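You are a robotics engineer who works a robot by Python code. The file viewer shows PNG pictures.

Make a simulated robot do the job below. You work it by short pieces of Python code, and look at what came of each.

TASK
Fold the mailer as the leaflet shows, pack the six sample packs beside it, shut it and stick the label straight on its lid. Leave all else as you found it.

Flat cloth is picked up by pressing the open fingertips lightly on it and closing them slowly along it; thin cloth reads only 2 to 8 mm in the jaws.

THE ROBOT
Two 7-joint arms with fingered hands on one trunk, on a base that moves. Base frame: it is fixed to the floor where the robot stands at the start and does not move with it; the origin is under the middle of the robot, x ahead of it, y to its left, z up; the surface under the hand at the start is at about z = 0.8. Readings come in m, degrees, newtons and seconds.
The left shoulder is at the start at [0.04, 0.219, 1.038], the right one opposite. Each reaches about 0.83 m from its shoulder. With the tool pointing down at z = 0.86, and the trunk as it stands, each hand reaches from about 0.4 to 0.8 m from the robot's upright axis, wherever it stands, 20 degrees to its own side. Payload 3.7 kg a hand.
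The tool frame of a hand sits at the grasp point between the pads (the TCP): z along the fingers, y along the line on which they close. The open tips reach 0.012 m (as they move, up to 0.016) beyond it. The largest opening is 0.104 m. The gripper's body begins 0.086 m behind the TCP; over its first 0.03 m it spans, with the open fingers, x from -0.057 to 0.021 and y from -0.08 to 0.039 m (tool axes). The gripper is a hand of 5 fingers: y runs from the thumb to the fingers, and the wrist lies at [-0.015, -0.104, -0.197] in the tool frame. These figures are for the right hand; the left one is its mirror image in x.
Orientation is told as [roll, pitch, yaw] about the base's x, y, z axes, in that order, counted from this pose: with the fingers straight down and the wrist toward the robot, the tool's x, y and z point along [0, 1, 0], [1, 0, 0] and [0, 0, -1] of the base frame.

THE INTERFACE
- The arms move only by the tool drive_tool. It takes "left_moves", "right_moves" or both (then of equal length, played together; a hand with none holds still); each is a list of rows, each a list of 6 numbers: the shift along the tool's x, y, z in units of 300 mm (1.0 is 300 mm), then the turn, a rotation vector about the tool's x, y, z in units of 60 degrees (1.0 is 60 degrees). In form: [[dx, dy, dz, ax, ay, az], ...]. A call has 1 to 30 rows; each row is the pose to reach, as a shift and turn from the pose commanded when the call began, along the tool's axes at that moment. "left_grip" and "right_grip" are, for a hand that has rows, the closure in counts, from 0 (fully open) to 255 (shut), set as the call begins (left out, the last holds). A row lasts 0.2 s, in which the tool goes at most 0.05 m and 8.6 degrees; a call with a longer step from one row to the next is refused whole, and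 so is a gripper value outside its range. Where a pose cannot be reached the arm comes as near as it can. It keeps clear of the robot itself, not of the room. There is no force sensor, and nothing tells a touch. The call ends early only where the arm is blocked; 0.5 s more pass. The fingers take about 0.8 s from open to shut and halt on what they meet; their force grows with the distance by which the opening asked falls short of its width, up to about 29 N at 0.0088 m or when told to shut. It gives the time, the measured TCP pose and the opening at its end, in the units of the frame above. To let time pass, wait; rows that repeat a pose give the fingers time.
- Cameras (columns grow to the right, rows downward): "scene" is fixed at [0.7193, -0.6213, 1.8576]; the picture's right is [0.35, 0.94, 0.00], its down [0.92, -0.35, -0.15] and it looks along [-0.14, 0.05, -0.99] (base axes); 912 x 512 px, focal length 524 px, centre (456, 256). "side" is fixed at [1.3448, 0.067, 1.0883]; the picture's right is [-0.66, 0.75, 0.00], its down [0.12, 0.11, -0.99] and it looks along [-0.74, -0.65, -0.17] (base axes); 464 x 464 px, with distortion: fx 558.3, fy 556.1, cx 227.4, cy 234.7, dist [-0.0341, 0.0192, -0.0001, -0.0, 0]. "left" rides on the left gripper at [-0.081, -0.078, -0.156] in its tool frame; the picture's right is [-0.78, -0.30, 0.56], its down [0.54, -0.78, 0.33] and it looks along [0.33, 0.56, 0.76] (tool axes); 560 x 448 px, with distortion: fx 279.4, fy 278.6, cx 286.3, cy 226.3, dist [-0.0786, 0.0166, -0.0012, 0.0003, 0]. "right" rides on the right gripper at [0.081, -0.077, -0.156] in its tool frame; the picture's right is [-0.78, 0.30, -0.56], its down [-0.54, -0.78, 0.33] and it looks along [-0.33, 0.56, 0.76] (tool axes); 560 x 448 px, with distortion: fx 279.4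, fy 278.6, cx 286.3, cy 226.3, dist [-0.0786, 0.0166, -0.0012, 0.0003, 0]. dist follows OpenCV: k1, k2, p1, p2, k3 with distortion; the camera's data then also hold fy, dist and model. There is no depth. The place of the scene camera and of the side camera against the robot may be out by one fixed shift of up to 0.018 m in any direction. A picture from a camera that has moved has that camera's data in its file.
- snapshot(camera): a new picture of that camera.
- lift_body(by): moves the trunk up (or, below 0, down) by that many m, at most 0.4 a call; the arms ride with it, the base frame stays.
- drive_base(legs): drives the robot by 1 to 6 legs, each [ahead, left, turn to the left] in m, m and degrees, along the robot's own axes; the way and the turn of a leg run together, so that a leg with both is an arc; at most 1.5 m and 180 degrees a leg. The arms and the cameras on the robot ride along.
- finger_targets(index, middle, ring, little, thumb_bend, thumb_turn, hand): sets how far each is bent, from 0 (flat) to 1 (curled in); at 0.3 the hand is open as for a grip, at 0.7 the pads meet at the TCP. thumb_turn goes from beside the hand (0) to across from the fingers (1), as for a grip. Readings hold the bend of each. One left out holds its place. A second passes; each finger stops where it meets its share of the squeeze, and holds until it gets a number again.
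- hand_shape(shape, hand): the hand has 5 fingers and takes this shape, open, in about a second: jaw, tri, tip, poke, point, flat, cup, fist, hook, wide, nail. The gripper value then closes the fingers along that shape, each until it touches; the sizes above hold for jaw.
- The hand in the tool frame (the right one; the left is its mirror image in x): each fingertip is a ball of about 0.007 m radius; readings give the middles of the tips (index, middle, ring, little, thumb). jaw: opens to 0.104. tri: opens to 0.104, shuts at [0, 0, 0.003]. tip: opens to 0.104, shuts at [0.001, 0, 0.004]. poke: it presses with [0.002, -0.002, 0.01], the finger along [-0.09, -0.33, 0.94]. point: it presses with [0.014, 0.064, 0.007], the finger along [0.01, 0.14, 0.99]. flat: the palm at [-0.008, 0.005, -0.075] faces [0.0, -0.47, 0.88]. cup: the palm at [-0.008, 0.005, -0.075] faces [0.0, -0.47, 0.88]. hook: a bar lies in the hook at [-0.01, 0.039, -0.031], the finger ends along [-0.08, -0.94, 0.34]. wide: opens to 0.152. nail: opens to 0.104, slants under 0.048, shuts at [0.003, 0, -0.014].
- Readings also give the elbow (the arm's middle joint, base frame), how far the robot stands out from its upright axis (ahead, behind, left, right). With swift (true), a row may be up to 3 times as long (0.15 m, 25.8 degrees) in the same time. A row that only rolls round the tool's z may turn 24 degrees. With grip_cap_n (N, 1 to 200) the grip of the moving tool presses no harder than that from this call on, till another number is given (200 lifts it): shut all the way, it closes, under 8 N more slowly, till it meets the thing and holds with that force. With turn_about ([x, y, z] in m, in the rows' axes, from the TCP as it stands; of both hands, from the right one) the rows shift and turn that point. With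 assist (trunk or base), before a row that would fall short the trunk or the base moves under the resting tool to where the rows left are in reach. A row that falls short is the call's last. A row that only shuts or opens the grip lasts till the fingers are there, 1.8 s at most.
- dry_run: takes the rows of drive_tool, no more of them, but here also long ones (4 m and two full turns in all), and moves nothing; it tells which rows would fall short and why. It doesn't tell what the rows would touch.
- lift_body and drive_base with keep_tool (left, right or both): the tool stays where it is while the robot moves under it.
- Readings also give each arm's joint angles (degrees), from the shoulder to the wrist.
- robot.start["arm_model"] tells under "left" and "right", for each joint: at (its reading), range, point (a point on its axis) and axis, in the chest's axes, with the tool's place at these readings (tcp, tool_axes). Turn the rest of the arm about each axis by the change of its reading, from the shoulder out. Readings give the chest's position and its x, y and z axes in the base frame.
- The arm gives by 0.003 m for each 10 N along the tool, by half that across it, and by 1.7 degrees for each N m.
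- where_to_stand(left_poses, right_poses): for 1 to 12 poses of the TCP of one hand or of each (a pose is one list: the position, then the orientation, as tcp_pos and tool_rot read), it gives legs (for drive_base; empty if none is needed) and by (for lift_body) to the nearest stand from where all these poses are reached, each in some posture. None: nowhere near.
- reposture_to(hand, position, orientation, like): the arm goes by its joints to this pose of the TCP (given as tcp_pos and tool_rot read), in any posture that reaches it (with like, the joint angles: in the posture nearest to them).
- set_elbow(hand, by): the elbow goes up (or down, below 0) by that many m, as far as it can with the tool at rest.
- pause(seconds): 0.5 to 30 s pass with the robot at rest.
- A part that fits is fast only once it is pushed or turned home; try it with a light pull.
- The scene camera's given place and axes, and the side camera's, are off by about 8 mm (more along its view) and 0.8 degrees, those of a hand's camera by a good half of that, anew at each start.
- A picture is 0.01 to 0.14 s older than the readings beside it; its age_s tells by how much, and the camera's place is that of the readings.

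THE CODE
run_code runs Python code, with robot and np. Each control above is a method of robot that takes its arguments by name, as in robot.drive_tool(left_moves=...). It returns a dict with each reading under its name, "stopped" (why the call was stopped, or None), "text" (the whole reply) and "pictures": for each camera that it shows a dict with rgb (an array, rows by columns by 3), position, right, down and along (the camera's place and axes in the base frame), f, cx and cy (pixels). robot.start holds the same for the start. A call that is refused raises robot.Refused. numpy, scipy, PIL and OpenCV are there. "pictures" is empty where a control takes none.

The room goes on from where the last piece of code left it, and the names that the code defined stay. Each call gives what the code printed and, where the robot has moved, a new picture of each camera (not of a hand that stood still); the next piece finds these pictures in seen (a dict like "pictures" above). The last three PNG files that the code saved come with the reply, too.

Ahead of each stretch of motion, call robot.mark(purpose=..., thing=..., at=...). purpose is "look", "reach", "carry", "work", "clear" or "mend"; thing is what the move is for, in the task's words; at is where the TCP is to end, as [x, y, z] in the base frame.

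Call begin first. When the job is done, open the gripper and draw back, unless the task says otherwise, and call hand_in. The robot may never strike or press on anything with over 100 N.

Request:
begin()

```text
The code runs in /workdir/runs/start0.
time_s: 0.0
left_tcp_pos: [0.5272, -0.0055, 0.8915]
left_tool_rot: [0.2, 0.1, 0.1]
left_width: 0.1037
left_shape: jaw
left_bend: [0.3, 0.3, 0.3, 0.3, 0.3, 0.97]
left_fingertips: [[-0.0064, 0.0582, 0.0032], [0.0115, 0.0584, 0.0041], [0.028, 0.0602, -0.0004], [0.0432, 0.0573, -0.0195], [-0.0004, -0.0587, 0.0018]]
left_joint angles: [63.1, 3.0, -45.7, 96.2, 22.0, -111.7, 50.5]
left_elbow: [0.3301, 0.2255, 0.9066]
right_tcp_pos: [0.3152, -0.376, 0.9782]
right_tool_rot: [0.2, 0.0, 0.1]
right_width: 0.1036
right_shape: jaw
right_bend: [0.3, 0.3, 0.3, 0.3, 0.3, 0.97]
right_fingertips: [[0.0055, 0.0582, 0.0028], [-0.0108, 0.0591, 0.0045], [-0.0288, 0.0593, -0.0001], [-0.0429, 0.0566, -0.0191], [0.0009, -0.0596, 0.0023]]
right_joint angles: [38.7, 131.1, -26.6, 133.6, 110.8, -47.3, 24.7]
right_elbow: [-0.071, -0.4633, 1.2047]
trunk travel left (down, up): [-0.275, 0.196]
robot x, y, heading: [-0.0025, -0.0043, -0.1]
stands out: [0.602, 0.41, 0.285, 0.542]
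chest position: [0.0013, -0.002, 1.0375]
chest axes: [[1.0, 0.0, -0.0004], [0.0, 1.0, 0.0018], [0.0004, -0.0018, 1.0]]
at 0 s; pictures: scene, right, left, side
```

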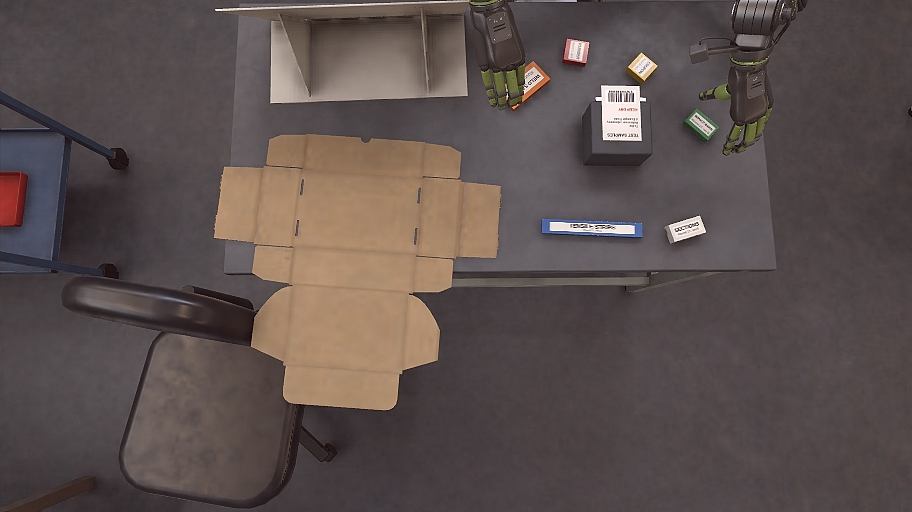

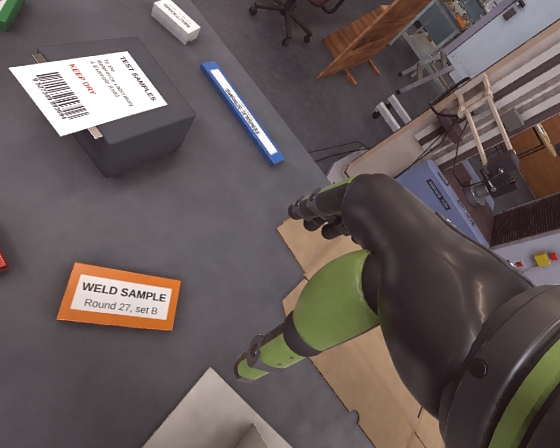

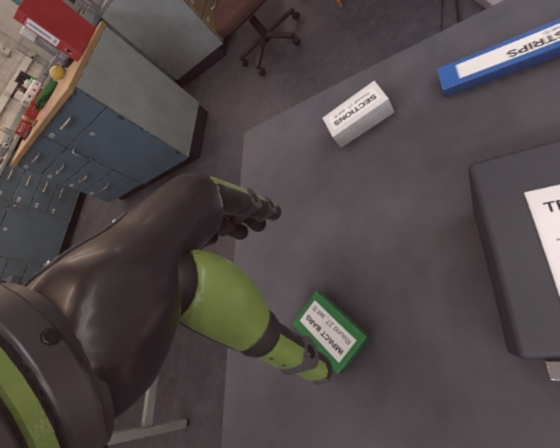

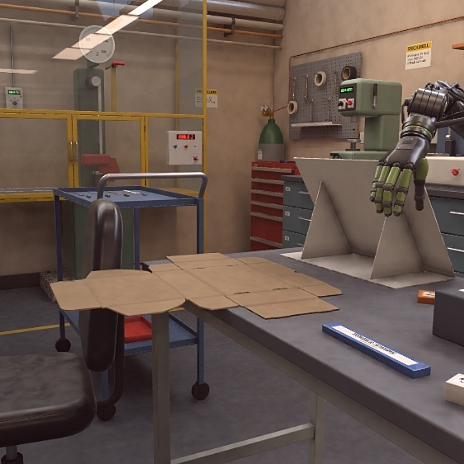

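```python
import numpy as np, cv2, os
from PIL import Image
print(os.getcwd(), os.listdir('.'))
st=robot.start
print(st.keys())
for k,v in st['pictures'].items():
    print(k,{a:(b if a!='rgb' else b.shape) for a,b in v.items()})
print(st['arm_model'])
def save(img,name,box=None,s=1):
    if box is not None:
        img=img[box[1]:box[3],box[0]:box[2]]
    if s!=1: img=cv2.resize(img,None,fx=s,fy=s,interpolation=cv2.INTER_CUBIC)
    Image.fromarray(img).save(name)
P0=st['pictures']
save(P0['scene']['rgb'],'a.png',(200,100,520,420),4)
save(P0['scene']['rgb'],'b.png',(460,0,800,290),4)
save(P0['side']['rgb'],'c.png',(0,100,464,420),3)
```

```text
/workdir/runs/start0 ['now.json', '.link', '.new', '.mark', '.shown', 'printed.txt', 'pics']
dict_keys(['stopped', 'text', 'time_s', 'left_tcp_pos', 'left_tool_rot', 'left_width', 'left_shape', 'left_bend', 'left_fingertips', 'left_joint angles', 'left_elbow', 'right_tcp_pos', 'right_tool_rot', 'right_width', 'right_shape', 'right_bend', 'right_fingertips', 'right_joint angles', 'right_elbow', 'trunk travel left (down, up)', 'robot x, y, heading', 'stands out', 'chest position', 'chest axes', 'pictures', 'arm_model'])
scene {'position': array([ 0.7193, -0.6213,  1.8576]), 'right': array([0.3523, 0.9359, 0.    ]), 'down': array([ 0.9247, -0.348 , -0.1543]), 'along': array([-0.1444,  0.0544, -0.988 ]), 'f': 524.0, 'cx': 456.0, 'cy': 256.0, 'age_s': 0.026, 'rgb': (512, 912, 3)}
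right {'position': array([ 0.2368, -0.2959,  1.1346]), 'right': array([ 0.295 , -0.7768,  0.5564]), 'down': array([-0.7772, -0.5338, -0.3331]), 'along': array([ 0.5558, -0.3342, -0.7612]), 'f': 279.4, 'cx': 286.3, 'cy': 226.3, 'fy': 278.6, 'dist': array([-0.0786,  0.0166, -0.0012,  0.0003,  0.    ]), 'model': 'radial', 'age_s': 0.018, 'rgb': (448, 560, 3)}
left {'position': array([ 0.4502, -0.0855,  1.0477]), 'right': array([-0.2965, -0.7743, -0.559 ]), 'down': array([-0.7772,  0.5358, -0.3298]), 'along': array([ 0.5549,  0.3366, -0.7607]), 'f': 279.4, 'cx': 286.3, 'cy': 226.3, 'fy': 278.6, 'dist': array([-0.0786,  0.0166, -0.0012,  0.0003,  0.    ]), 'model': 'radial', 'age_s': 0.027, 'rgb': (448, 560, 3)}
side {'position': array([1.3448, 0.067 , 1.0883]), 'right': array([-0.6587,  0.7524,  0.    ]), 'down': array([ 0.1247,  0.1091, -0.9862]), 'along': array([-0.742 , -0.6496, -0.1657]), 'f': 558.3, 'cx': 227.4, 'cy': 234.7, 'fy': 556.1, 'dist': array([-0.0341,  0.0192, -0.0001, -0.    ,  0.    ]), 'model': 'radial', 'age_s': 0.023, 'rgb': (464, 464, 3)}
{'left': {'at': [63.09, 3.0, -45.72, 96.24, 22.0, -111.7, 50.51], 'range': [[-66.0, 170.0], [-23.0, 147.0], [-147.0, 147.0], [2.0, 144.0], [-164.0, 164.0], [-115.0, 115.0], [-172.0, 172.0]], 'point': [[0.0396, 0.1525, 0.0003], [0.0396, 0.221, 0.0002], [0.1243, 0.2259, -0.0428], [0.3291, 0.2231, -0.1309], [0.371, 0.1556, -0.0775], [0.4208, 0.0132, 0.0525], [0.4539, 0.0131, 0.0085]], 'axis': [[0.0, -1.0, 0.0018], [0.4523, 0.0016, 0.8919], [-0.8907, -0.0515, 0.4517], [-0.2912, -0.6984, -0.6538], [-0.2503, 0.7152, -0.6526], [-0.6159, -0.6376, -0.4626], [-0.6015, 0.0014, 0.7989]], 'slides': [False, False, False, False, False, False, False], 'tcp': [0.5252, -0.0022, -0.1448], 'tool_axes': [[-0.0009, 1.0, -0.0024], [1.0, 0.0009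, -0.0004], [-0.0004, -0.0024, -1.0]]}, 'right': {'at': [38.65, 131.1, -26.57, 133.57, 110.8, -47.3, 24.66], 'range': [[-66.0, 170.0], [-23.0, 147.0], [-147.0, 147.0], [2.0, 144.0], [-164.0, 164.0], [-115.0, 115.0], [-172.0, 172.0]], 'point': [[0.0396, -0.1487, 0.0009], [0.0396, -0.2173, 0.001], [0.0005, -0.2889, 0.05], [-0.0726, -0.4619, 0.1701], [0.0223, -0.4481, 0.1686], [0.2097, -0.3872, 0.1407], [0.2429, -0.3873, 0.0968]], 'axis': [[0.0, -1.0, 0.0018], [-0.7807, -0.0011, -0.6249], [-0.4108, -0.7527, 0.5145], [-0.0721, 0.5894, 0.8046], [0.9416, 0.3062, -0.14], [0.333, -0.9081, 0.2537], [0.6023, -0.0022, -0.7983]], 'slides': [False, False, False, False, False, False, False], 'tcp': [0.3143, -0.3727, -0.0565], 'tool_axes': [[0.0, 1.0, -0.0027], [1.0, 0.0, 0.0006], [0.0006, -0.0027, -1.0]]}}
at 0 s; pictures: a.png, b.png, c.png
```

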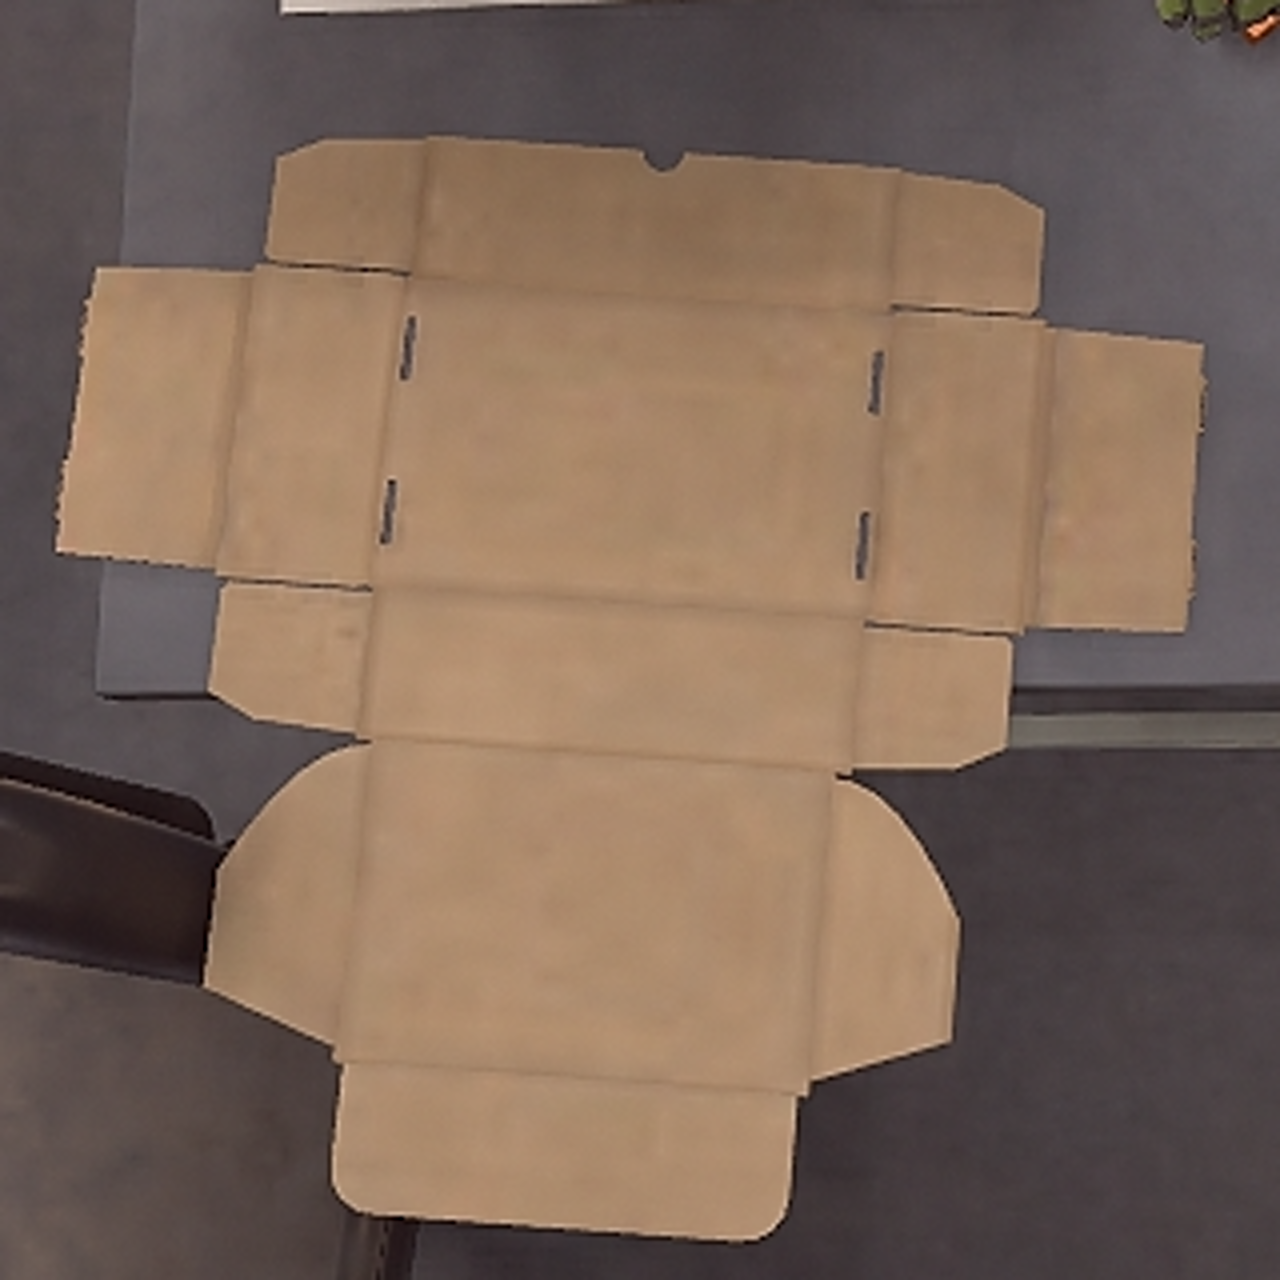

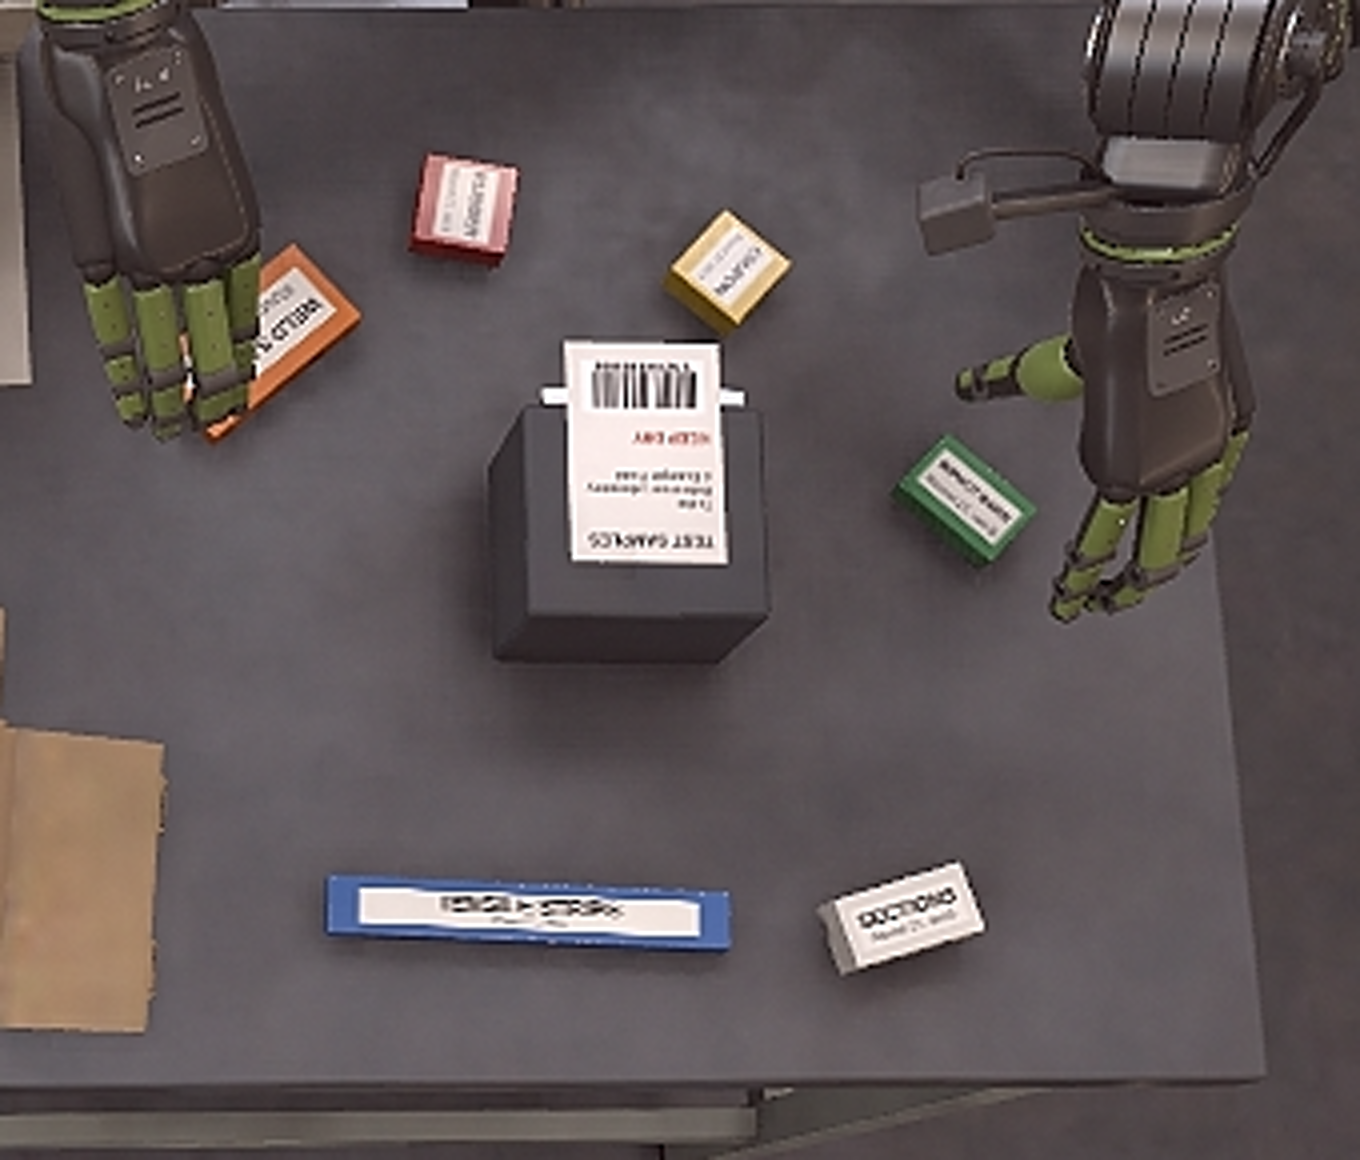

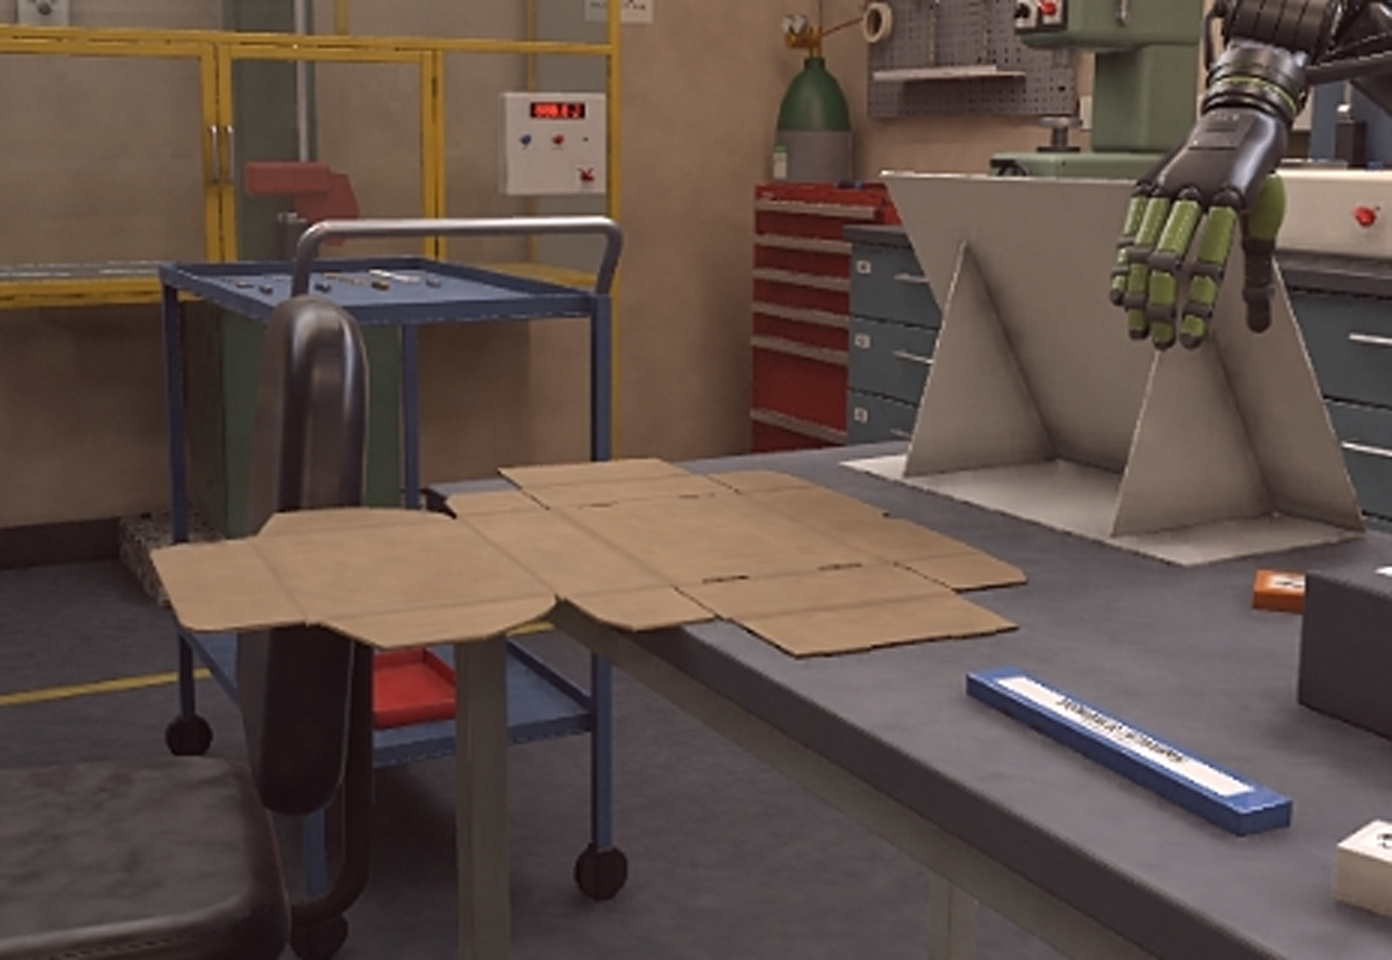

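```python
from scipy.spatial.transform import Rotation as Rot
from scipy.optimize import least_squares
np.set_printoptions(precision=4,suppress=True,linewidth=160)
def ray(c,uv):
    uv=np.array(uv,float)
    K=np.array([[c['f'],0,c['cx']],[0,c.get('fy',c['f']),c['cy']],[0,0,1]])
    if 'dist' in c:
        p=cv2.undistortPointsIter(uv.reshape(1,1,2),K,np.array(c['dist']),None,None,(3,50,1e-9)).ravel()
    else: p=np.array([(uv[0]-c['cx'])/c['f'],(uv[1]-c['cy'])/c['f']])
    d=p[0]*np.array(c['right'])+p[1]*np.array(c['down'])+np.array(c['along'])
    return np.array(c['position']),d/np.linalg.norm(d)
def hit(c,uv,z):
    o,d=ray(c,uv); return o+d*(z-o[2])/d[2]
def proj(c,P):
    P=np.atleast_2d(np.array(P,float))-np.array(c['position'])
    X=P@np.array(c['right']);Y=P@np.array(c['down']);Z=P@np.array(c['along'])
    x=X/Z;y=Y/Z
    if 'dist' in c:
        k1,k2,p1,p2,k3=c['dist'];r2=x*x+y*y;s=1+k1*r2+k2*r2**2+k3*r2**3
        x,y=x*s+2*p1*x*y+p2*(r2+2*x*x),y*s+p1*(r2+2*y*y)+2*p2*x*y
    return np.stack([c['f']*x+c['cx'],c.get('fy',c['f'])*y+c['cy']],-1)
def tri(obs):
    A=np.zeros((3,3));b=np.zeros(3);R=[]
    for c,uv in obs:
        o,d=ray(c,uv);M=np.eye(3)-np.outer(d,d);A+=M;b+=M@o;R.append((o,M))
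    p=np.linalg.solve(A,b)
    return p,[round(float(np.linalg.norm(M@(p-o))),4) for o,M in R]
S=P0['scene'];D=P0['side']
for n,uv in dict(tabNL=(238,4),tabNR=(755,3),tabFL=(224,273),tabFR=(776,269),standb1=(271,103),standb2=(467,96),standb3=(272,21)).items():
    print(n,hit(S,uv,0.8))
def za(u,v): return (200+(u+.5)/4-.5,100+(v+.5)/4-.5)
pts=dict(f1=(428,137),f2=(902,170),b1=(410,277),b2=(890,310),b3=(868,620),b4=(373,587),k1=(362,738),k2=(852,772),l1=(336,1058),l2=(808,1093),e1=(96,267),e2=(57,551),e3=(1203,345),e4=(1186,632),w1=(257,265),w2=(218,573),w3=(1045,320),w4=(1023,632),t1=(380,1215),t2=(750,1243))
for n,uv in pts.items(): print(n,hit(S,za(*uv),0.803))
def zc(u,v): return ((u+.5)/3-.5,100+(v+.5)/3-.5)
print(tri([(S,za(1203,345)),(D,zc(1018,627))]))
print(tri([(S,za(1186,632)),(D,zc(797,655))]))
print(tri([(S,za(96,267)),(D,zc(660,459))]))
print(tri([(S,za(57,551)),(D,zc(498,469))]))
print(tri([(S,(216,9)),(D,zc(882,173))]))
print(tri([(S,(271,103)),(D,zc(840,464))]))
print(tri([(S,(467,96)),(D,zc(1185,564))]))
```

```text
tabNL [-0.1321 -0.8153  0.8   ]
tabNR [0.268  0.2545 0.8   ]
tabFL [ 0.4313 -1.0167  0.8   ]
tabFR [0.8192 0.0369 0.8   ]
standb1 [ 0.115  -0.8169  0.8   ]
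standb2 [ 0.2479 -0.4186  0.8   ]
standb3 [-0.0667 -0.7573  0.8   ]
f1 [ 0.2094 -0.7667  0.803 ]
f2 [ 0.3148 -0.5386  0.803 ]
b1 [ 0.2792 -0.7995  0.803 ]
b2 [ 0.3844 -0.5707  0.803 ]
b3 [ 0.5342 -0.6373  0.803 ]
b4 [ 0.4291 -0.8681  0.803 ]
k1 [ 0.5009 -0.8971  0.803 ]
k2 [ 0.6043 -0.6713  0.803 ]
l1 [ 0.6474 -0.9577  0.803 ]
l2 [ 0.7454 -0.7454  0.803 ]
e1 [ 0.2161 -0.9515  0.803 ]
e2 [ 0.3543 -1.0138  0.803 ]
e3 [ 0.4595 -0.4248  0.803 ]
e4 [ 0.5971 -0.488   0.803 ]
w1 [ 0.2448 -0.8724  0.803 ]
w2 [ 0.3943 -0.94    0.803 ]
w3 [ 0.4179 -0.497   0.803 ]
w4 [ 0.5679 -0.5656  0.803 ]
t1 [ 0.7266 -0.9605  0.803 ]
t2 [ 0.8027 -0.7959  0.803 ]
(array([ 0.4587, -0.4267,  0.7842]), [0.0063, 0.0063])
(array([ 0.5992, -0.4906,  0.7865]), [0.0061, 0.0061])
(array([ 0.2051, -0.9591,  0.7795]), [0.0003, 0.0003])
(array([ 0.3491, -1.0223,  0.7837]), [0.0019, 0.0019])
(array([ 0.0636, -0.8098,  1.0457]), [0.0028, 0.0028])
(array([ 0.1042, -0.8228,  0.778 ]), [0.0025, 0.0025])
(array([ 0.2426, -0.419 ,  0.7817]), [0.0044, 0.0044])
at 0 s; pictures: none, as the robot has not moved
```

```python
R0=np.array([[0,1,0],[1,0,0],[0,0,-1]],float).T
def rpy2R(r): return Rot.from_euler('xyz',r,degrees=True).as_matrix()@R0
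def R2rpy(R): return Rot.from_matrix(R@R0.T).as_euler('xyz',degrees=True)
def Rz(a): return Rot.from_euler('z',a,degrees=True).as_matrix()
def Ry(a): return Rot.from_euler('y',a,degrees=True).as_matrix()
def Rx(a): return Rot.from_euler('x',a,degrees=True).as_matrix()
HC={}
for h in('left','right'):
    R=rpy2R(st[h+'_tool_rot']);p=np.array(st[h+'_tcp_pos']);c=P0[h]
    HC[h]=dict(p=R.T@(c['position']-p),M=R.T@np.stack([c['right'],c['down'],c['along']],1))
    print(h,HC[h])
def handcam(h,p,R):
    c=dict(P0[h]);M=R@HC[h]['M'];c.update(position=p+R@HC[h]['p'],right=M[:,0],down=M[:,1],along=M[:,2]);return c
TH=-20.6
def uv2b(u,v,z=0): return Rz(TH)@np.array([u,v,z])
def b2uv(p): return Rz(-TH)@np.array(p)
for n,uv,z in [('NL',(238,4),.785),('NR',(755,3),.785),('FL',(224,273),.785),('FR',(776,269),.785),('sb1',(271,103),.785),('sb2',(467,96),.785),('sb3',(272,21),.785),('stop',(216,9),1.045),('cartw1',(118,158),.05),('cartw2',(108,272),.05),('chairb1',(63,295),.95),('chairb2',(250,335),.95),('chairw',(330,453),.03),('seat',(297,420),.5),('seat2',(270,505),.5),('leg',(630,290),.1)]:
    print(n,b2uv(hit(S,uv,z)))
Rr=P0['right'];Lc=P0['left']
save(Rr['rgb'],'a.png',None,2.5);save(Lc['rgb'],'b.png',None,2.5);save(S['rgb'],'c.png',(200,0,620,130),3)
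leaf=np.array([uv2b(0.195,-0.305,.785),uv2b(0.195,-0.735,.785),uv2b(0.343,-0.735,1.045),uv2b(0.343,-0.305,1.045)])
for (bu,bv,hd,pit,dz) in [(-0.40,-0.10,-20,0,0),(-0.40,-0.10,-20,-15,0),(-0.40,-0.25,-20,-15,0),(-0.35,-0.25,-30,-15,0),(-0.35,-0.2,-35,-15,0),(-0.35,-0.2,-35,0,0)]:
    b=uv2b(bu,bv);p=b+Rz(hd)@np.array([0.318,-0.372,0.978+dz]);R=Rz(hd)@rpy2R([0,pit,0])
    c=handcam('right',p,R);print(bu,bv,hd,pit,b2uv(p),b2uv(c['position']),proj(c,leaf).round().tolist())
```

```text
left {'p': array([-0.0793, -0.0774, -0.1563]), 'M': array([[-0.7757,  0.536 ,  0.333 ],
       [-0.2969, -0.7757,  0.5568],
       [ 0.5568,  0.333 ,  0.7609]])}
right {'p': array([ 0.0808, -0.0783, -0.1561]), 'M': array([[-0.7754, -0.5336, -0.3378],
       [ 0.2936, -0.7781,  0.5552],
       [-0.5591,  0.3312,  0.76  ]])}
NL [ 0.1528 -0.8165  0.785 ]
NR [0.1509 0.3419 0.785 ]
FL [ 0.7596 -0.8066  0.785 ]
FR [0.7519 0.332  0.785 ]
sb1 [ 0.388  -0.7298  0.785 ]
sb2 [ 0.3721 -0.3043  0.785 ]
sb3 [ 0.1943 -0.7381  0.785 ]
stop [ 0.3412 -0.7349  1.045 ]
cartw1 [ 0.2523 -1.5438  0.05  ]
cartw2 [ 0.6653 -1.5376  0.05  ]
chairb1 [ 0.8182 -1.0095  0.95  ]
chairb2 [ 0.8869 -0.6813  0.95  ]
chairw [ 1.2711 -0.7487  0.03  ]
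seat [ 1.0947 -0.726   0.5   ]
seat2 [ 1.2949 -0.7826  0.5   ]
leg [0.7333 0.2565 0.1   ]
-0.4 -0.1 -20 0 [-0.0781 -0.4686  0.978 ] [-0.1572 -0.3887  1.1341] [[190.0, 100.0], [372.0, 241.0], [498.0, 129.0], [316.0, -97.0]]
-0.4 -0.1 -20 -15 [-0.0781 -0.4686  0.978 ] [-0.195  -0.3891  1.1085] [[161.0, 145.0], [345.0, 272.0], [439.0, 159.0], [270.0, -13.0]]
-0.4 -0.25 -20 -15 [-0.0781 -0.6186  0.978 ] [-0.195  -0.5391  1.1085] [[74.0, 85.0], [291.0, 235.0], [391.0, 108.0], [185.0, -96.0]]
-0.35 -0.25 -30 -15 [-0.097  -0.6689  0.978 ] [-0.1983 -0.5703  1.1085] [[-22.0, 47.0], [252.0, 197.0], [341.0, 55.0], [58.0, -227.0]]
-0.35 -0.2 -35 -15 [-0.1345 -0.6394  0.978 ] [-0.2268 -0.5323  1.1085] [[-16.0, 47.0], [254.0, 182.0], [334.0, 43.0], [47.0, -241.0]]
-0.35 -0.2 -35 0 [-0.1345 -0.6394  0.978 ] [-0.1902 -0.5417  1.1341] [[13.0, -7.0], [286.0, 141.0], [390.0, -23.0], [-95.0, -787.0]]
at 0 s; pictures: a.png, b.png, c.png
```

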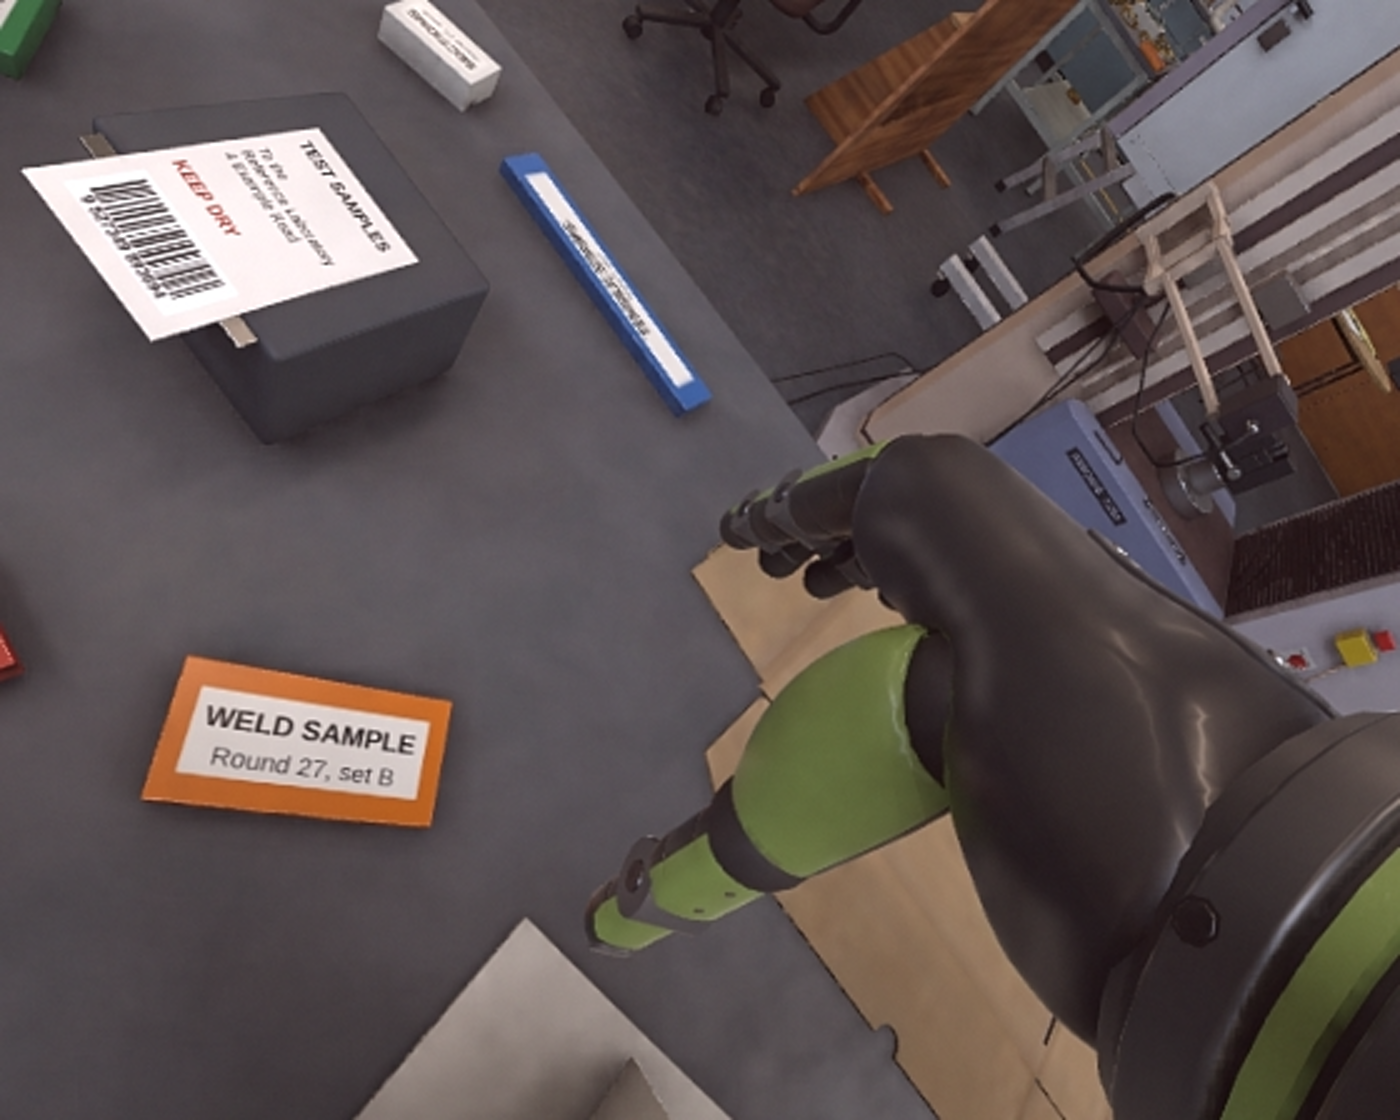

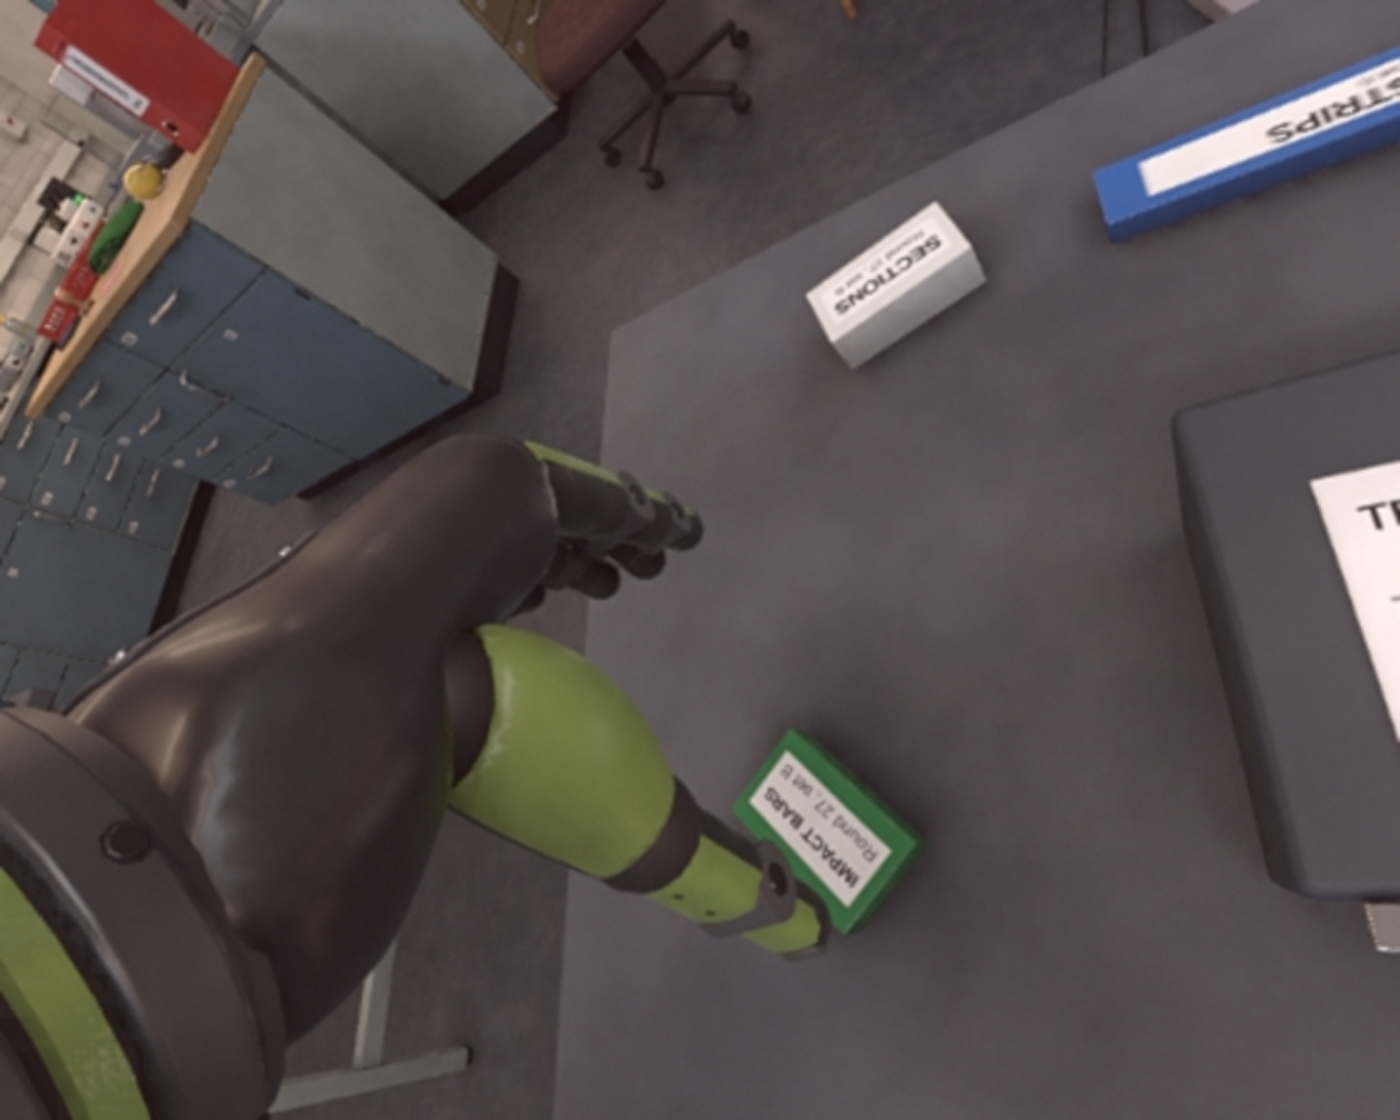

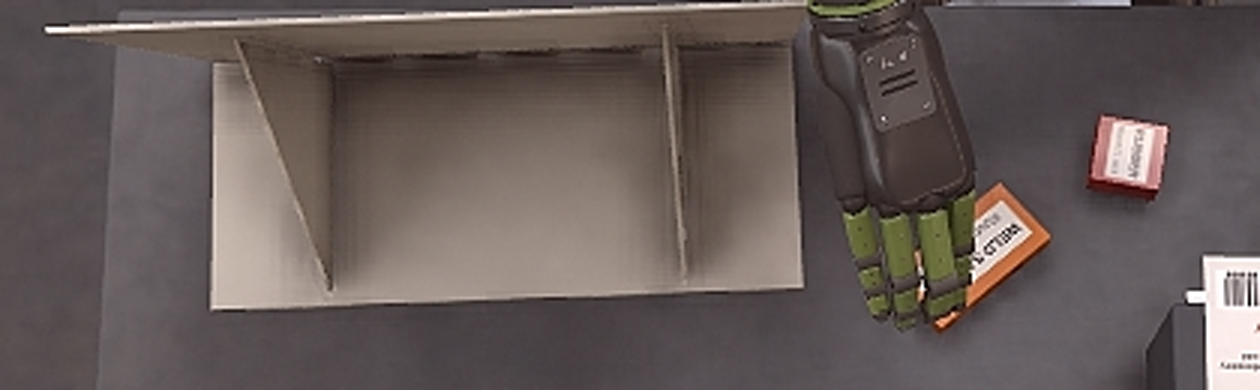

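```python
mask=np.zeros((448,560),np.uint8)
cv2.fillPoly(mask,[np.array([(232,362),(285,312),(290,205),(360,170),(400,178),(530,280),(560,280),(560,448),(430,448),(375,335),(310,360),(245,385)])],1)
dist=cv2.distanceTransform(1-mask,cv2.DIST_L2,3)
g=np.array([leaf[0]+a*(leaf[1]-leaf[0])+b*(leaf[3]-leaf[0]) for a in np.linspace(0,1,9) for b in np.linspace(0,1,7)])
rng=np.random.default_rng(0)
def score(x):
    p=uv2b(*x[:3]);R=rpy2R(x[3:]);c=handcam('right',p,R)
    if np.min((g-c['position'])@c['along'])<0.12 or x[0]>0.08: return -1
    q=proj(c,g)
    if q[:,0].min()<8 or q[:,0].max()>552 or q[:,1].min()<8 or q[:,1].max()>440: return -1
    if dist[q[:,1].astype(int),q[:,0].astype(int)].min()<4: return -1
    Q=q.reshape(9,7,2)
    return min(np.linalg.norm(np.diff(Q,axis=0),axis=2).min()/54,np.linalg.norm(np.diff(Q,axis=1),axis=2).min()/50)-0.0008*np.linalg.norm(x[3:]-np.array([0,0,-20]))
res=[]
for t in range(6):
    best=None;bs=-1
    for i in range(3000):
        x=np.array([rng.uniform(-.15,.08),rng.uniform(-.75,-.4),rng.uniform(.9,1.15),rng.uniform(-40,40),rng.uniform(-60,0),rng.uniform(-60,20)]) if best is None or i<1200 else best+rng.normal(size=6)*np.array([.01,.01,.01,2,2,2])
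        s=score(x)
        if s>bs: bs=s;best=x
    if best is not None: print(round(bs,3),best,proj(handcam('right',uv2b(*best[:3]),rpy2R(best[3:])),leaf).round().tolist())
```

```text
0.585 [ -0.0146  -0.7224   0.938   29.7961 -23.3079 -32.2511] [[11.0, 203.0], [277.0, 255.0], [315.0, 71.0], [42.0, 13.0]]
0.584 [ -0.0275  -0.7164   0.9195  33.5919 -21.5207 -36.8989] [[11.0, 209.0], [282.0, 238.0], [304.0, 51.0], [22.0, 12.0]]
0.591 [ -0.0251  -0.7166   0.9155  34.4795 -20.3427 -37.7543] [[9.0, 211.0], [283.0, 235.0], [301.0, 43.0], [13.0, 10.0]]
0.577 [  0.0111  -0.7248   0.9759  30.5948 -22.5567 -32.5341] [[8.0, 233.0], [273.0, 281.0], [308.0, 95.0], [33.0, 43.0]]
0.583 [ -0.0152  -0.719    0.9302  34.3637 -19.1934 -37.145 ] [[11.0, 219.0], [283.0, 243.0], [301.0, 49.0], [12.0, 17.0]]
0.541 [  0.079   -0.6975   1.1548 -25.1556 -17.1857  16.7133] [[8.0, 68.0], [112.0, 323.0], [284.0, 256.0], [194.0, 15.0]]
at 0 s; pictures: none, as the robot has not moved
```

```python
CMD={};LAST={'r':st};LOG=[]
def sync(r=None,hands=('left','right')):
    r=r or LAST['r']
    for h in hands: CMD[h]=(np.array(r[h+'_tcp_pos'],float),rpy2R(r[h+'_tool_rot']))
sync(st)
def show(r):
    LAST['r']=r;LOG.append(r)
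    print('t',r['time_s'],'stopped',r['stopped'],'base',r['robot x, y, heading'],'chest z',r['chest position'][2])
    for h in('left','right'):
        p=np.array(r[h+'_tcp_pos']);e=p-CMD[h][0]
        print(' ',h,'uv',b2uv(p),'rpy',r[h+'_tool_rot'],'err uv mm',(b2uv(e)*1000).round(1),'deg',np.degrees(Rot.from_matrix(rpy2R(r[h+'_tool_rot'])@CMD[h][1].T).magnitude()).round(1),'w',r[h+'_width'],'q',r[h+'_joint angles'],'elb',b2uv(r[h+'_elbow']).round(2))
def interp(a,b,t):
    rv=Rot.from_matrix(a[1].T@b[1]).as_rotvec()
    return (a[0]+(b[0]-a[0])*t,a[1]@Rot.from_rotvec(rv*t).as_matrix())
def plan(L=None,R=None,v=0.04,w=7.5,start=None):
    W={h:x for h,x in(('left',L),('right',R)) if x is not None}
    n=max(len(x) for x in W.values());cur={h:(start or CMD)[h] for h in W};out={h:[] for h in W}
    vs=v if hasattr(v,'__len__') else [v]*n
    for i in range(n):
        tg={h:(W[h][i] if i<len(W[h]) and W[h][i] is not None else cur[h]) for h in W}
        tg={h:(np.array(t[0],float),cur[h][1] if t[1] is None else t[1]) for h,t in tg.items()}
        k=1
        for h in W:
            k=max(k,int(np.ceil(np.linalg.norm(tg[h][0]-cur[h][0])/vs[i]-1e-6)),int(np.ceil(np.degrees(Rot.from_matrix(cur[h][1].T@tg[h][1]).magnitude())/w-1e-6)))
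        for h in W: out[h]+=[interp(cur[h],tg[h],(j+1)/k) for j in range(k)]
        cur=tg
    return out
def rows(h,ps):
    p0,Ra=CMD[h]
    return [list(map(float,np.r_[Ra.T@(p-p0)/0.3,np.degrees(Rot.from_matrix(Ra.T@R).as_rotvec())/60])) for p,R in ps]
def run(out,gl=None,gr=None,quiet=False,**kw):
    n=len(next(iter(out.values())));k=int(np.ceil(n/30));sz=int(np.ceil(n/k))
    for i in range(0,n,sz):
        a={h+'_moves':rows(h,ps[i:i+sz]) for h,ps in out.items()}
        if i==0:
            if gl is not None: a['left_grip']=int(gl)
            if gr is not None: a['right_grip']=int(gr)
        r=robot.drive_tool(**a,**kw)
        for h,ps in out.items(): CMD[h]=ps[i:i+sz][-1]
        LAST['r']=r
        if r['stopped']:
            print('STOPPED',r['text']);show(r);sync(r,tuple(out));raise RuntimeError('stopped')
    if quiet: LOG.append(r)
    else: show(r)
    return r
def move(L=None,R=None,v=0.04,w=7.5,gl=None,gr=None,quiet=False,**kw):
    return run(plan(L,R,v,w),gl,gr,quiet,**kw)
def dry(L=None,R=None):
    a={}
    if L: a['left_moves']=rows('left',L)
    if R: a['right_moves']=rows('right',R)
    r=robot.dry_run(**a);print(r['text']);return r
def base_to(wps,**kw):
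    x,y,hd=LAST['r']['robot x, y, heading'];legs=[]
    for (u,v,h) in wps:
        t=uv2b(u,v);dh=(h+TH-hd+180)%360-180;d=Rz(-hd)@np.array([t[0]-x,t[1]-y,0])
        a=np.radians(dh)
        if abs(a)>1e-3:
            V=np.array([[np.sin(a),-(1-np.cos(a))],[1-np.cos(a),np.sin(a)]])/a;d=np.linalg.solve(V,d[:2])
        legs.append([float(d[0]),float(d[1]),float(dh)]);x,y,hd=t[0],t[1],hd+dh
    print('legs',np.round(legs,3).tolist())
    r=robot.drive_base(legs=legs,**kw);sync(r);show(r);print('base uv',b2uv(np.r_[r['robot x, y, heading'][:2],0]),r['robot x, y, heading'][2]-TH);return r
robot.mark(purpose='look',thing='leaflet',at=uv2b(0.0,-0.62,0.97).tolist())
r=base_to([(-0.34,0.03,20.5),(-0.35,-0.2,0)])
```

```text
legs [[-0.305, 0.151, 0.0], [-0.051, -0.226, -20.5]]
t 4.3 stopped None base [-0.3963, -0.0571, -20.7] chest z 1.0374
  left uv [ 0.1761 -0.2012  0.8907] rpy [0.0, 0.1, -20.9] err uv mm [0. 0. 0.] deg 0.0 w 0.1037 q [63.1, 3.0, -45.7, 96.2, 22.0, -111.7, 50.5] elb [-0.02  0.03  0.91]
  right uv [-0.0368 -0.5713  0.9783] rpy [0.1, 0.0, -20.9] err uv mm [0. 0. 0.] deg 0.0 w 0.1036 q [38.7, 131.1, -26.6, 133.6, 110.9, -47.3, 24.7] elb [-0.42 -0.66  1.21]
base uv [-0.3509 -0.1929  0.    ] -0.09999999999999787
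at 4 s; pictures: scene, right, left, side
```

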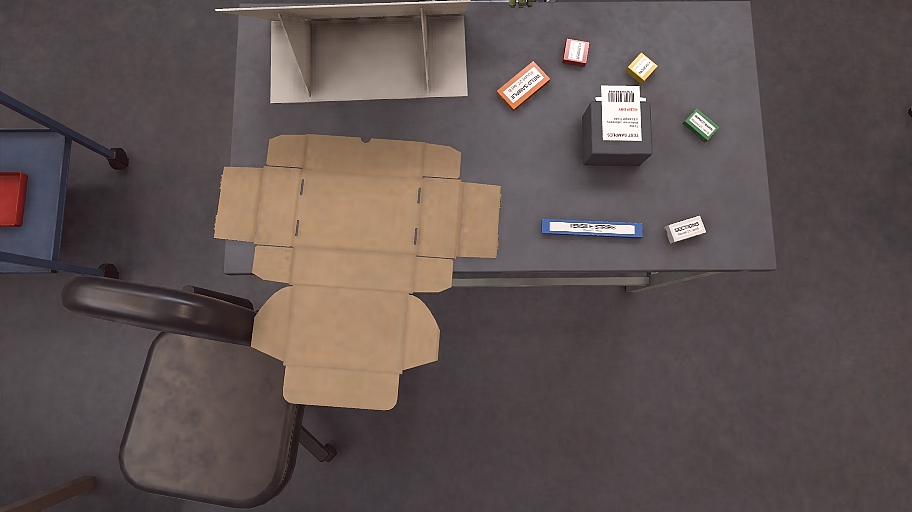

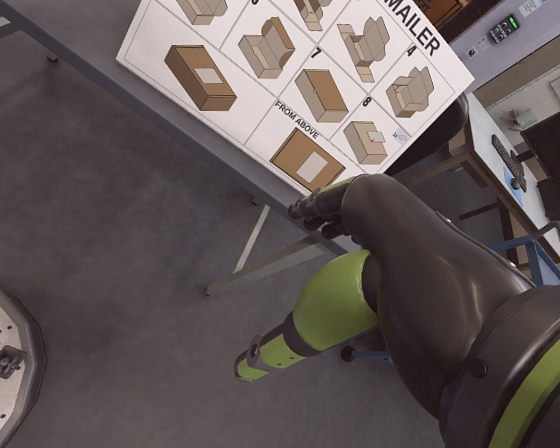

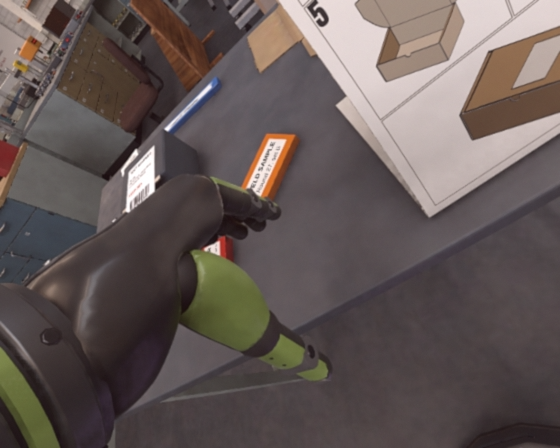

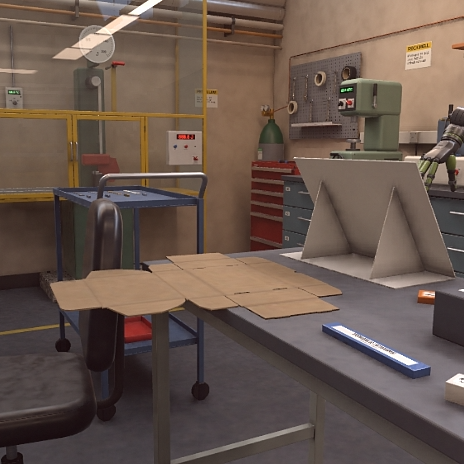

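```python
V1=dict(seen)
def rect(c,quad,W,H):
    a,b=np.meshgrid(np.linspace(0,1,W),np.linspace(0,1,H))
    P=quad[0]+a[...,None]*(quad[1]-quad[0])+b[...,None]*(quad[3]-quad[0])
    q=proj(c,P.reshape(-1,3)).reshape(H,W,2).astype(np.float32)
    return cv2.remap(c['rgb'],q[...,0],q[...,1],cv2.INTER_CUBIC)
lq=leaf[[3,2,1,0]]
g=np.array([leaf[0]+a*(leaf[1]-leaf[0])+b*(leaf[3]-leaf[0]) for a in np.linspace(0.02,0.98,9) for b in np.linspace(0.33,0.88,7)])
def score2(x):
    p=uv2b(*x[:3]);R=rpy2R(x[3:]);c=handcam('right',p,R)
    if np.min((g-c['position'])@c['along'])<0.12 or x[0]>0.14: return -1
    q=proj(c,g)
    if q[:,0].min()<8 or q[:,0].max()>552 or q[:,1].min()<8 or q[:,1].max()>440: return -1
    if dist[q[:,1].astype(int),q[:,0].astype(int)].min()<4: return -1
    Q=q.reshape(9,7,2)
    return min(np.linalg.norm(np.diff(Q,axis=0),axis=2).min()/52,np.linalg.norm(np.diff(Q,axis=1),axis=2).min()/27)-0.002*np.linalg.norm(x[3:]-np.array([0,0,-20]))
for t in range(5):
    best=None;bs=-1
    for i in range(3500):
        x=np.array([rng.uniform(-.15,.12),rng.uniform(-.75,-.4),rng.uniform(.9,1.15),rng.uniform(-40,40),rng.uniform(-60,0),rng.uniform(-60,20)]) if best is None or i<1200 else best+rng.normal(size=6)*np.array([.01,.01,.01,2,2,2])
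        s=score2(x)
        if s>bs: bs=s;best=x
    if best is not None: print(round(bs,3),best,proj(handcam('right',uv2b(*best[:3]),rpy2R(best[3:])),leaf).round().tolist())
save(rect(V1['right'],lq,1290,900),'a.png')
```

```text
0.617 [  0.0365  -0.7219   0.9569  22.9027 -22.7068 -26.4373] [[-14.0, 192.0], [268.0, 282.0], [332.0, 88.0], [40.0, -14.0]]
0.713 [  0.0794  -0.4897   0.8834  40.6401 -10.7882 -37.0878] [[143.0, 248.0], [487.0, 248.0], [522.0, -28.0], [115.0, -18.0]]
0.807 [  0.1219  -0.4695   0.8376  43.3155 -22.958  -37.5425] [[129.0, 264.0], [543.0, 270.0], [543.0, -14.0], [137.0, -15.0]]
0.808 [  0.1319  -0.5595   0.8424  44.8914 -21.1699 -44.8272] [[26.0, 296.0], [449.0, 261.0], [427.0, -23.0], [-1.0, -8.0]]
0.625 [  0.0777  -0.7324   1.02    17.4541 -16.0734 -20.1729] [[-11.0, 188.0], [246.0, 304.0], [334.0, 121.0], [41.0, -17.0]]
at 4 s; pictures: a.png
```

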